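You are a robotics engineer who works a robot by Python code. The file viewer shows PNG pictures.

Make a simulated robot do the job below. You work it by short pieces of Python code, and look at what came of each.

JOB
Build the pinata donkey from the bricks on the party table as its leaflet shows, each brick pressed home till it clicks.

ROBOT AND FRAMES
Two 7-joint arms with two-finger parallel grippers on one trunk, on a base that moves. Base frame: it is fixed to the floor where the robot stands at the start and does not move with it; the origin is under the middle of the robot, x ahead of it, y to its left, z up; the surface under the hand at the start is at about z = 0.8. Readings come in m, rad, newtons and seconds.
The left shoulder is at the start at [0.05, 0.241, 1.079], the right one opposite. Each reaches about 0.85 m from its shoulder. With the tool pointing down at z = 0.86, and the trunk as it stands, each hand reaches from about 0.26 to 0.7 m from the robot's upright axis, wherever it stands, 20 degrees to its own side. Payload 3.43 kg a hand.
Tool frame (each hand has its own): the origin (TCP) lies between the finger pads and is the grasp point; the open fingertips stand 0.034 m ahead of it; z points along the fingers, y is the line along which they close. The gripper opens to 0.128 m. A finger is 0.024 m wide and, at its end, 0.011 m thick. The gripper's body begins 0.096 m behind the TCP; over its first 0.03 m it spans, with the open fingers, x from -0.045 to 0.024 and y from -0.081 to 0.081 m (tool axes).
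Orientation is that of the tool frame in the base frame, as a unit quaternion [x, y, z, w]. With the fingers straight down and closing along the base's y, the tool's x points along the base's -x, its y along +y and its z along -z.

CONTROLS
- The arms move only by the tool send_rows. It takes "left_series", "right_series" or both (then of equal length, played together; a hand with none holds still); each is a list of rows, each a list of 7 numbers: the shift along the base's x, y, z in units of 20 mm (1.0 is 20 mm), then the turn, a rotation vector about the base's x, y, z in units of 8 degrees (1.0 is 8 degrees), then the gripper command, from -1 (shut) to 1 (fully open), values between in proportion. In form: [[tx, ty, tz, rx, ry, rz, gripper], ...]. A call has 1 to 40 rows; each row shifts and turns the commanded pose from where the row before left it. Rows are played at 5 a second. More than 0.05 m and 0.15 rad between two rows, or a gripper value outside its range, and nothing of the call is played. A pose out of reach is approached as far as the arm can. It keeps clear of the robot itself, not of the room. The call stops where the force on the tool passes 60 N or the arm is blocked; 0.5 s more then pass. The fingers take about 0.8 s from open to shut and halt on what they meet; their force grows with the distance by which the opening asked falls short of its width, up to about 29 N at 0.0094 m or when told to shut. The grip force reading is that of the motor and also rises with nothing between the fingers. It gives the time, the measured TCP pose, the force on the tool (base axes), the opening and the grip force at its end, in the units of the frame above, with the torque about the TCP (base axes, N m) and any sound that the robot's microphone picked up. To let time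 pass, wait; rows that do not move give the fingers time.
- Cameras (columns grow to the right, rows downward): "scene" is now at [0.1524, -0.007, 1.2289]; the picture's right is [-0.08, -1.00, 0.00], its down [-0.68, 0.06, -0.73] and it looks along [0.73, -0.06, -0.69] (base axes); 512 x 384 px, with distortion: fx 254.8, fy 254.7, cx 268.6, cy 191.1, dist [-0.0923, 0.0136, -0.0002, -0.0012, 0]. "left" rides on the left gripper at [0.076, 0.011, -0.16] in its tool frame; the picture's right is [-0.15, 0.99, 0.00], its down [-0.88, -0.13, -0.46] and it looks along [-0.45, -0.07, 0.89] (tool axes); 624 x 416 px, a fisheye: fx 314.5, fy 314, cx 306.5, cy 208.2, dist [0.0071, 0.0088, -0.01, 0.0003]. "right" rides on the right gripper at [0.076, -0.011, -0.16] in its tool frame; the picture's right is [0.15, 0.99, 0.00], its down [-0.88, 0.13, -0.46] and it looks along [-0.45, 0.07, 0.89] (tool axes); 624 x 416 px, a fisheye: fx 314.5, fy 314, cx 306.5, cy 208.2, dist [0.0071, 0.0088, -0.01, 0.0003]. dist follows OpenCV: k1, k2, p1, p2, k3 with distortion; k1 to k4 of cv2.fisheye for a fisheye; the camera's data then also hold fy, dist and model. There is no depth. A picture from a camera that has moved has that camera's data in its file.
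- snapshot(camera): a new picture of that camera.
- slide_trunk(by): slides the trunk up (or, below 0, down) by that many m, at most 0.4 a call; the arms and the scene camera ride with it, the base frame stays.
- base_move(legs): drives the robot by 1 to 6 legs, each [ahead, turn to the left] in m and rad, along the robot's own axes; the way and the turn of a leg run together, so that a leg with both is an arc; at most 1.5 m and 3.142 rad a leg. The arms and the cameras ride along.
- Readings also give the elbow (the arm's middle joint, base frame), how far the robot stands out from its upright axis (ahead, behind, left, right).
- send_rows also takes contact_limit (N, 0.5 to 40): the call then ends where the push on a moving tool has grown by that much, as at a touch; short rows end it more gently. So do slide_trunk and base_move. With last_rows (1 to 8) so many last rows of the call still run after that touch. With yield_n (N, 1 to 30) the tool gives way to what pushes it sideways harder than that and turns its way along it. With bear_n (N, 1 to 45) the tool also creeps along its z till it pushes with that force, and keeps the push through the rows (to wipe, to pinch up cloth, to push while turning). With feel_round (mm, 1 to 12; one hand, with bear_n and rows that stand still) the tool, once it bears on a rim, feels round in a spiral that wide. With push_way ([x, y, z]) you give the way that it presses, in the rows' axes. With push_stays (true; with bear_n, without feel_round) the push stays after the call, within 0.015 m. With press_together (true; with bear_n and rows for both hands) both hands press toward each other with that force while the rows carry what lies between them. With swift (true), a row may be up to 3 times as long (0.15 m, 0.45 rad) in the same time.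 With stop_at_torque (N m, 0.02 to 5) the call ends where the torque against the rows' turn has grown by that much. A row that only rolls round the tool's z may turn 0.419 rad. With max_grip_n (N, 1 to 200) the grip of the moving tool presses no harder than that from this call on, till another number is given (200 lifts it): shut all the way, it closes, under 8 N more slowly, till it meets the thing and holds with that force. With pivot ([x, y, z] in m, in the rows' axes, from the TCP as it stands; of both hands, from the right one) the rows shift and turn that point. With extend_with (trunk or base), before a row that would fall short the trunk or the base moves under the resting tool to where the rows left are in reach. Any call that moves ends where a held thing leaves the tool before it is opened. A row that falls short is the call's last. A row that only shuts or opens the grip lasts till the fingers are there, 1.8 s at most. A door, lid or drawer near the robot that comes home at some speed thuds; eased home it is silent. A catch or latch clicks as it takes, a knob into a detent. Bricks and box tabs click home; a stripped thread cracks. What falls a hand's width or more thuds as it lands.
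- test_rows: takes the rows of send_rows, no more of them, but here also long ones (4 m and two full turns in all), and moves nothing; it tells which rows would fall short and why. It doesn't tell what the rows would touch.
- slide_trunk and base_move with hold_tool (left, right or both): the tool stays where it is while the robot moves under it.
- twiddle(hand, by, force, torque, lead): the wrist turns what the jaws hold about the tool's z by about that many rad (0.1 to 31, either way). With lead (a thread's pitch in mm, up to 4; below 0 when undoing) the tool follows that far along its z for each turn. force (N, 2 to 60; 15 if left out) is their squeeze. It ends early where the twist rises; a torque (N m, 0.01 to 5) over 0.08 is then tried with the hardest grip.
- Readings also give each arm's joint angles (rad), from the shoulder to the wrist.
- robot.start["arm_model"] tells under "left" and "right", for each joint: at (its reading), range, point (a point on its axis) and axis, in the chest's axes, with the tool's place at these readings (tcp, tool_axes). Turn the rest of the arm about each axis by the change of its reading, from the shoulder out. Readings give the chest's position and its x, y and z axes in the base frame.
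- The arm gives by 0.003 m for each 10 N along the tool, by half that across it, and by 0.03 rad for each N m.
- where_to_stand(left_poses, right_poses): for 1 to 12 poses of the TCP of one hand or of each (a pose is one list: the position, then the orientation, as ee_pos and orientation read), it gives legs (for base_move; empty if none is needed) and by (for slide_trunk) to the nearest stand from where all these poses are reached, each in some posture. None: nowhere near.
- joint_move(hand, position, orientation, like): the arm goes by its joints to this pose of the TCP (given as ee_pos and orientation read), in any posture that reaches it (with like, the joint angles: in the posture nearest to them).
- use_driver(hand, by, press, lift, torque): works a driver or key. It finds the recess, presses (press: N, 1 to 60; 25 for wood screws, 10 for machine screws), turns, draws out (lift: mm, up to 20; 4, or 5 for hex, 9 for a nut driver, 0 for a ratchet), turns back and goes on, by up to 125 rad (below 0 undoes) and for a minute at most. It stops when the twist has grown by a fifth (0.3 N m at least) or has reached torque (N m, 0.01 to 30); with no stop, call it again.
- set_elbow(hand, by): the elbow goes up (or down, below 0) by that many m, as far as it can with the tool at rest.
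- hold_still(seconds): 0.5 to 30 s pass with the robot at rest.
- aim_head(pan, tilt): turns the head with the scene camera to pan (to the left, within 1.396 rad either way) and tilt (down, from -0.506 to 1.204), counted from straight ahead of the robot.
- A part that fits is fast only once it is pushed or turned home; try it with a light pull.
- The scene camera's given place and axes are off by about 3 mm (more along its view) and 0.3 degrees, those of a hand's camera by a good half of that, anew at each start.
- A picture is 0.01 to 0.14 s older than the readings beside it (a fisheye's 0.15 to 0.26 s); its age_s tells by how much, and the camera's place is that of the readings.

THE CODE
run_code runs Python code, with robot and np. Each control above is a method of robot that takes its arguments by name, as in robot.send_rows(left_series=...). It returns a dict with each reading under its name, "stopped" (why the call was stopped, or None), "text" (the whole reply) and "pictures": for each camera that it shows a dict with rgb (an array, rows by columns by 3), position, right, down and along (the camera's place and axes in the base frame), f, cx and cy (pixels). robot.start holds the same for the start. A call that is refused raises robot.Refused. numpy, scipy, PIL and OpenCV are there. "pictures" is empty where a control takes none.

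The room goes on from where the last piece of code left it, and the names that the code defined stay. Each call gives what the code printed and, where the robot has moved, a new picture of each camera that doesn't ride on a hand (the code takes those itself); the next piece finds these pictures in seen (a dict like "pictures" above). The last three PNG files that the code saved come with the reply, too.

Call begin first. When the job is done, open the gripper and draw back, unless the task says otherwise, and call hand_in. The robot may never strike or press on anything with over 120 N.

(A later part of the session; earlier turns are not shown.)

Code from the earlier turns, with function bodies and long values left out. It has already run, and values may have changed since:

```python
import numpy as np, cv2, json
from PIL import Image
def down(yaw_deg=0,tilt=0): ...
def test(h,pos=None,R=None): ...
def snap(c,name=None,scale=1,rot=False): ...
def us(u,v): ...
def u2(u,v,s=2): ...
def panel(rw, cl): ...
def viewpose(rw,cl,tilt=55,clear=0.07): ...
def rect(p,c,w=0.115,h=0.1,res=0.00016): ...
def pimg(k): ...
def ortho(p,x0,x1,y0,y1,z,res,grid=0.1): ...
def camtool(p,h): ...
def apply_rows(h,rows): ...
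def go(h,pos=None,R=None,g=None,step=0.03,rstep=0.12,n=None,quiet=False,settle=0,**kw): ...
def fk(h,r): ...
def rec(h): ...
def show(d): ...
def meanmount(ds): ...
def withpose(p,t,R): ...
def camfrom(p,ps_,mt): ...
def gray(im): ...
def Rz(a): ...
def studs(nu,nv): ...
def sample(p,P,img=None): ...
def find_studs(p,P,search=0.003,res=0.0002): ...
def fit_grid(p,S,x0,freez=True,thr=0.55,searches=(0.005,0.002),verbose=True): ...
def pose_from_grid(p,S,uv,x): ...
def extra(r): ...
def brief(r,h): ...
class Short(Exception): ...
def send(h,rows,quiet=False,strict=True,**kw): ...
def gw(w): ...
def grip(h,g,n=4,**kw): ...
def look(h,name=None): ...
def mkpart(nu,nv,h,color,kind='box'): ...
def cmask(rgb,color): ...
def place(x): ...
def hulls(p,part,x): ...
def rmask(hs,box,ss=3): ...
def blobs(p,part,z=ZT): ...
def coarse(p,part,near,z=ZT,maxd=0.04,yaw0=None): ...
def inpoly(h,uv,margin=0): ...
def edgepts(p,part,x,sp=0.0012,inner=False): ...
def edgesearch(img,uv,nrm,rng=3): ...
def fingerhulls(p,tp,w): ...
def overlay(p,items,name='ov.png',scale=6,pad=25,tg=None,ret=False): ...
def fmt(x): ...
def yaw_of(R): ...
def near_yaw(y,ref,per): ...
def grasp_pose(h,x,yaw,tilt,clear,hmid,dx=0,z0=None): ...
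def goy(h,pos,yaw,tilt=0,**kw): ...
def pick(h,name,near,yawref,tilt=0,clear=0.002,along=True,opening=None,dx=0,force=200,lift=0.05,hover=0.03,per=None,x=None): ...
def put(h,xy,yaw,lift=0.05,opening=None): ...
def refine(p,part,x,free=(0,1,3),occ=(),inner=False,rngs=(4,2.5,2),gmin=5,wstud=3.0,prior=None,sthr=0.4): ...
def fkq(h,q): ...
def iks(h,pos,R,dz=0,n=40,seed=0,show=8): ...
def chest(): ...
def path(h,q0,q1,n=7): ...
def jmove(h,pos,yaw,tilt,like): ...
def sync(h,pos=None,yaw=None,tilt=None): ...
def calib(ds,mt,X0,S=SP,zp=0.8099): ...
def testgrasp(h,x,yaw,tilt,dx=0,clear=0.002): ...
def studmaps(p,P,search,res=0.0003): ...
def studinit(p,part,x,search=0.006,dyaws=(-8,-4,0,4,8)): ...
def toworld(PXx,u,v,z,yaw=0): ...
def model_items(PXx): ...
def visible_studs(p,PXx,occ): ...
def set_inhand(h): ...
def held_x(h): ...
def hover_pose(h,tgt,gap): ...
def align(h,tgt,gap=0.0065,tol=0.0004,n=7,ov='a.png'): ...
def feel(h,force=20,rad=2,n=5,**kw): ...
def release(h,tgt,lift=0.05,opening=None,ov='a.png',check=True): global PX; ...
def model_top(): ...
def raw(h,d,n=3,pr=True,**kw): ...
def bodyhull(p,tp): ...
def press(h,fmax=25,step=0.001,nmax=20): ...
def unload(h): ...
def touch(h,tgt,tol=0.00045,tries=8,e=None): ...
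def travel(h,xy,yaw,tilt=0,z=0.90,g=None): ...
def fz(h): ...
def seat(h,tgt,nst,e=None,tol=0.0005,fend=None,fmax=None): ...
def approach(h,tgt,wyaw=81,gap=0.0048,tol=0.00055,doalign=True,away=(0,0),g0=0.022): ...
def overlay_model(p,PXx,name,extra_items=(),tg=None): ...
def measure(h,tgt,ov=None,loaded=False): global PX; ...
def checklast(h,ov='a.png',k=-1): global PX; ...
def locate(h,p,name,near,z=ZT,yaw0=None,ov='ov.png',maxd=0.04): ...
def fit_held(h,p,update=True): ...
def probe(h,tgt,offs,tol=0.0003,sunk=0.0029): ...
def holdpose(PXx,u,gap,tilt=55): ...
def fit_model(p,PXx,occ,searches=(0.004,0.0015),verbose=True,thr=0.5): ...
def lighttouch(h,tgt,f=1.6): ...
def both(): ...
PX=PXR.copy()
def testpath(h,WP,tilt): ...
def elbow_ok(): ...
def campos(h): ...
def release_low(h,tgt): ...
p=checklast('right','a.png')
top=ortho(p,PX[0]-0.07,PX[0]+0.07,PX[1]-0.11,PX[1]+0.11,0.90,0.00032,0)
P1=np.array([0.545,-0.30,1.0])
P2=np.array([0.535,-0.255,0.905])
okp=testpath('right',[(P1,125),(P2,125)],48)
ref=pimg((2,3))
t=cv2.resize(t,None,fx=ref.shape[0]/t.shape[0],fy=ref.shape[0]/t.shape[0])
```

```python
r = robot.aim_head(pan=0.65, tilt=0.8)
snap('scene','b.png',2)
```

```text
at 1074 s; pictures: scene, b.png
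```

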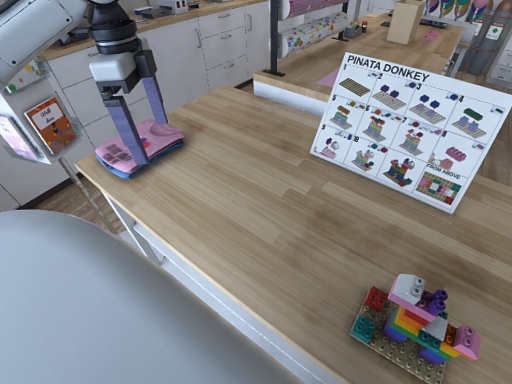

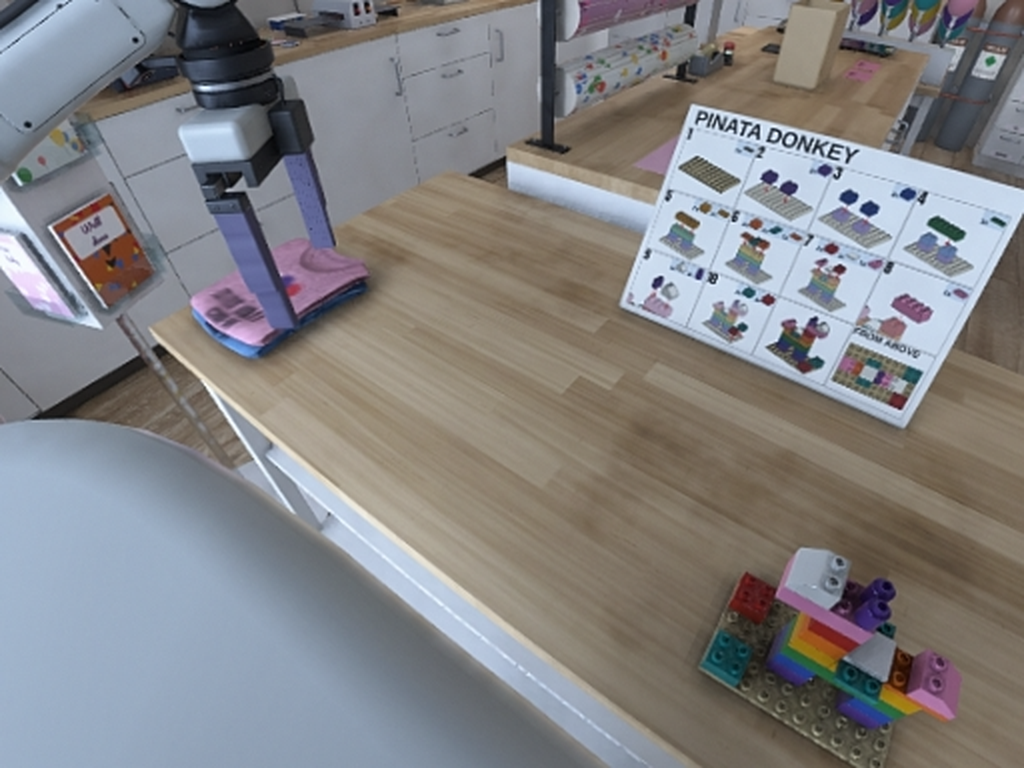

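Request:
hand_in()

```text
Handed in.
```

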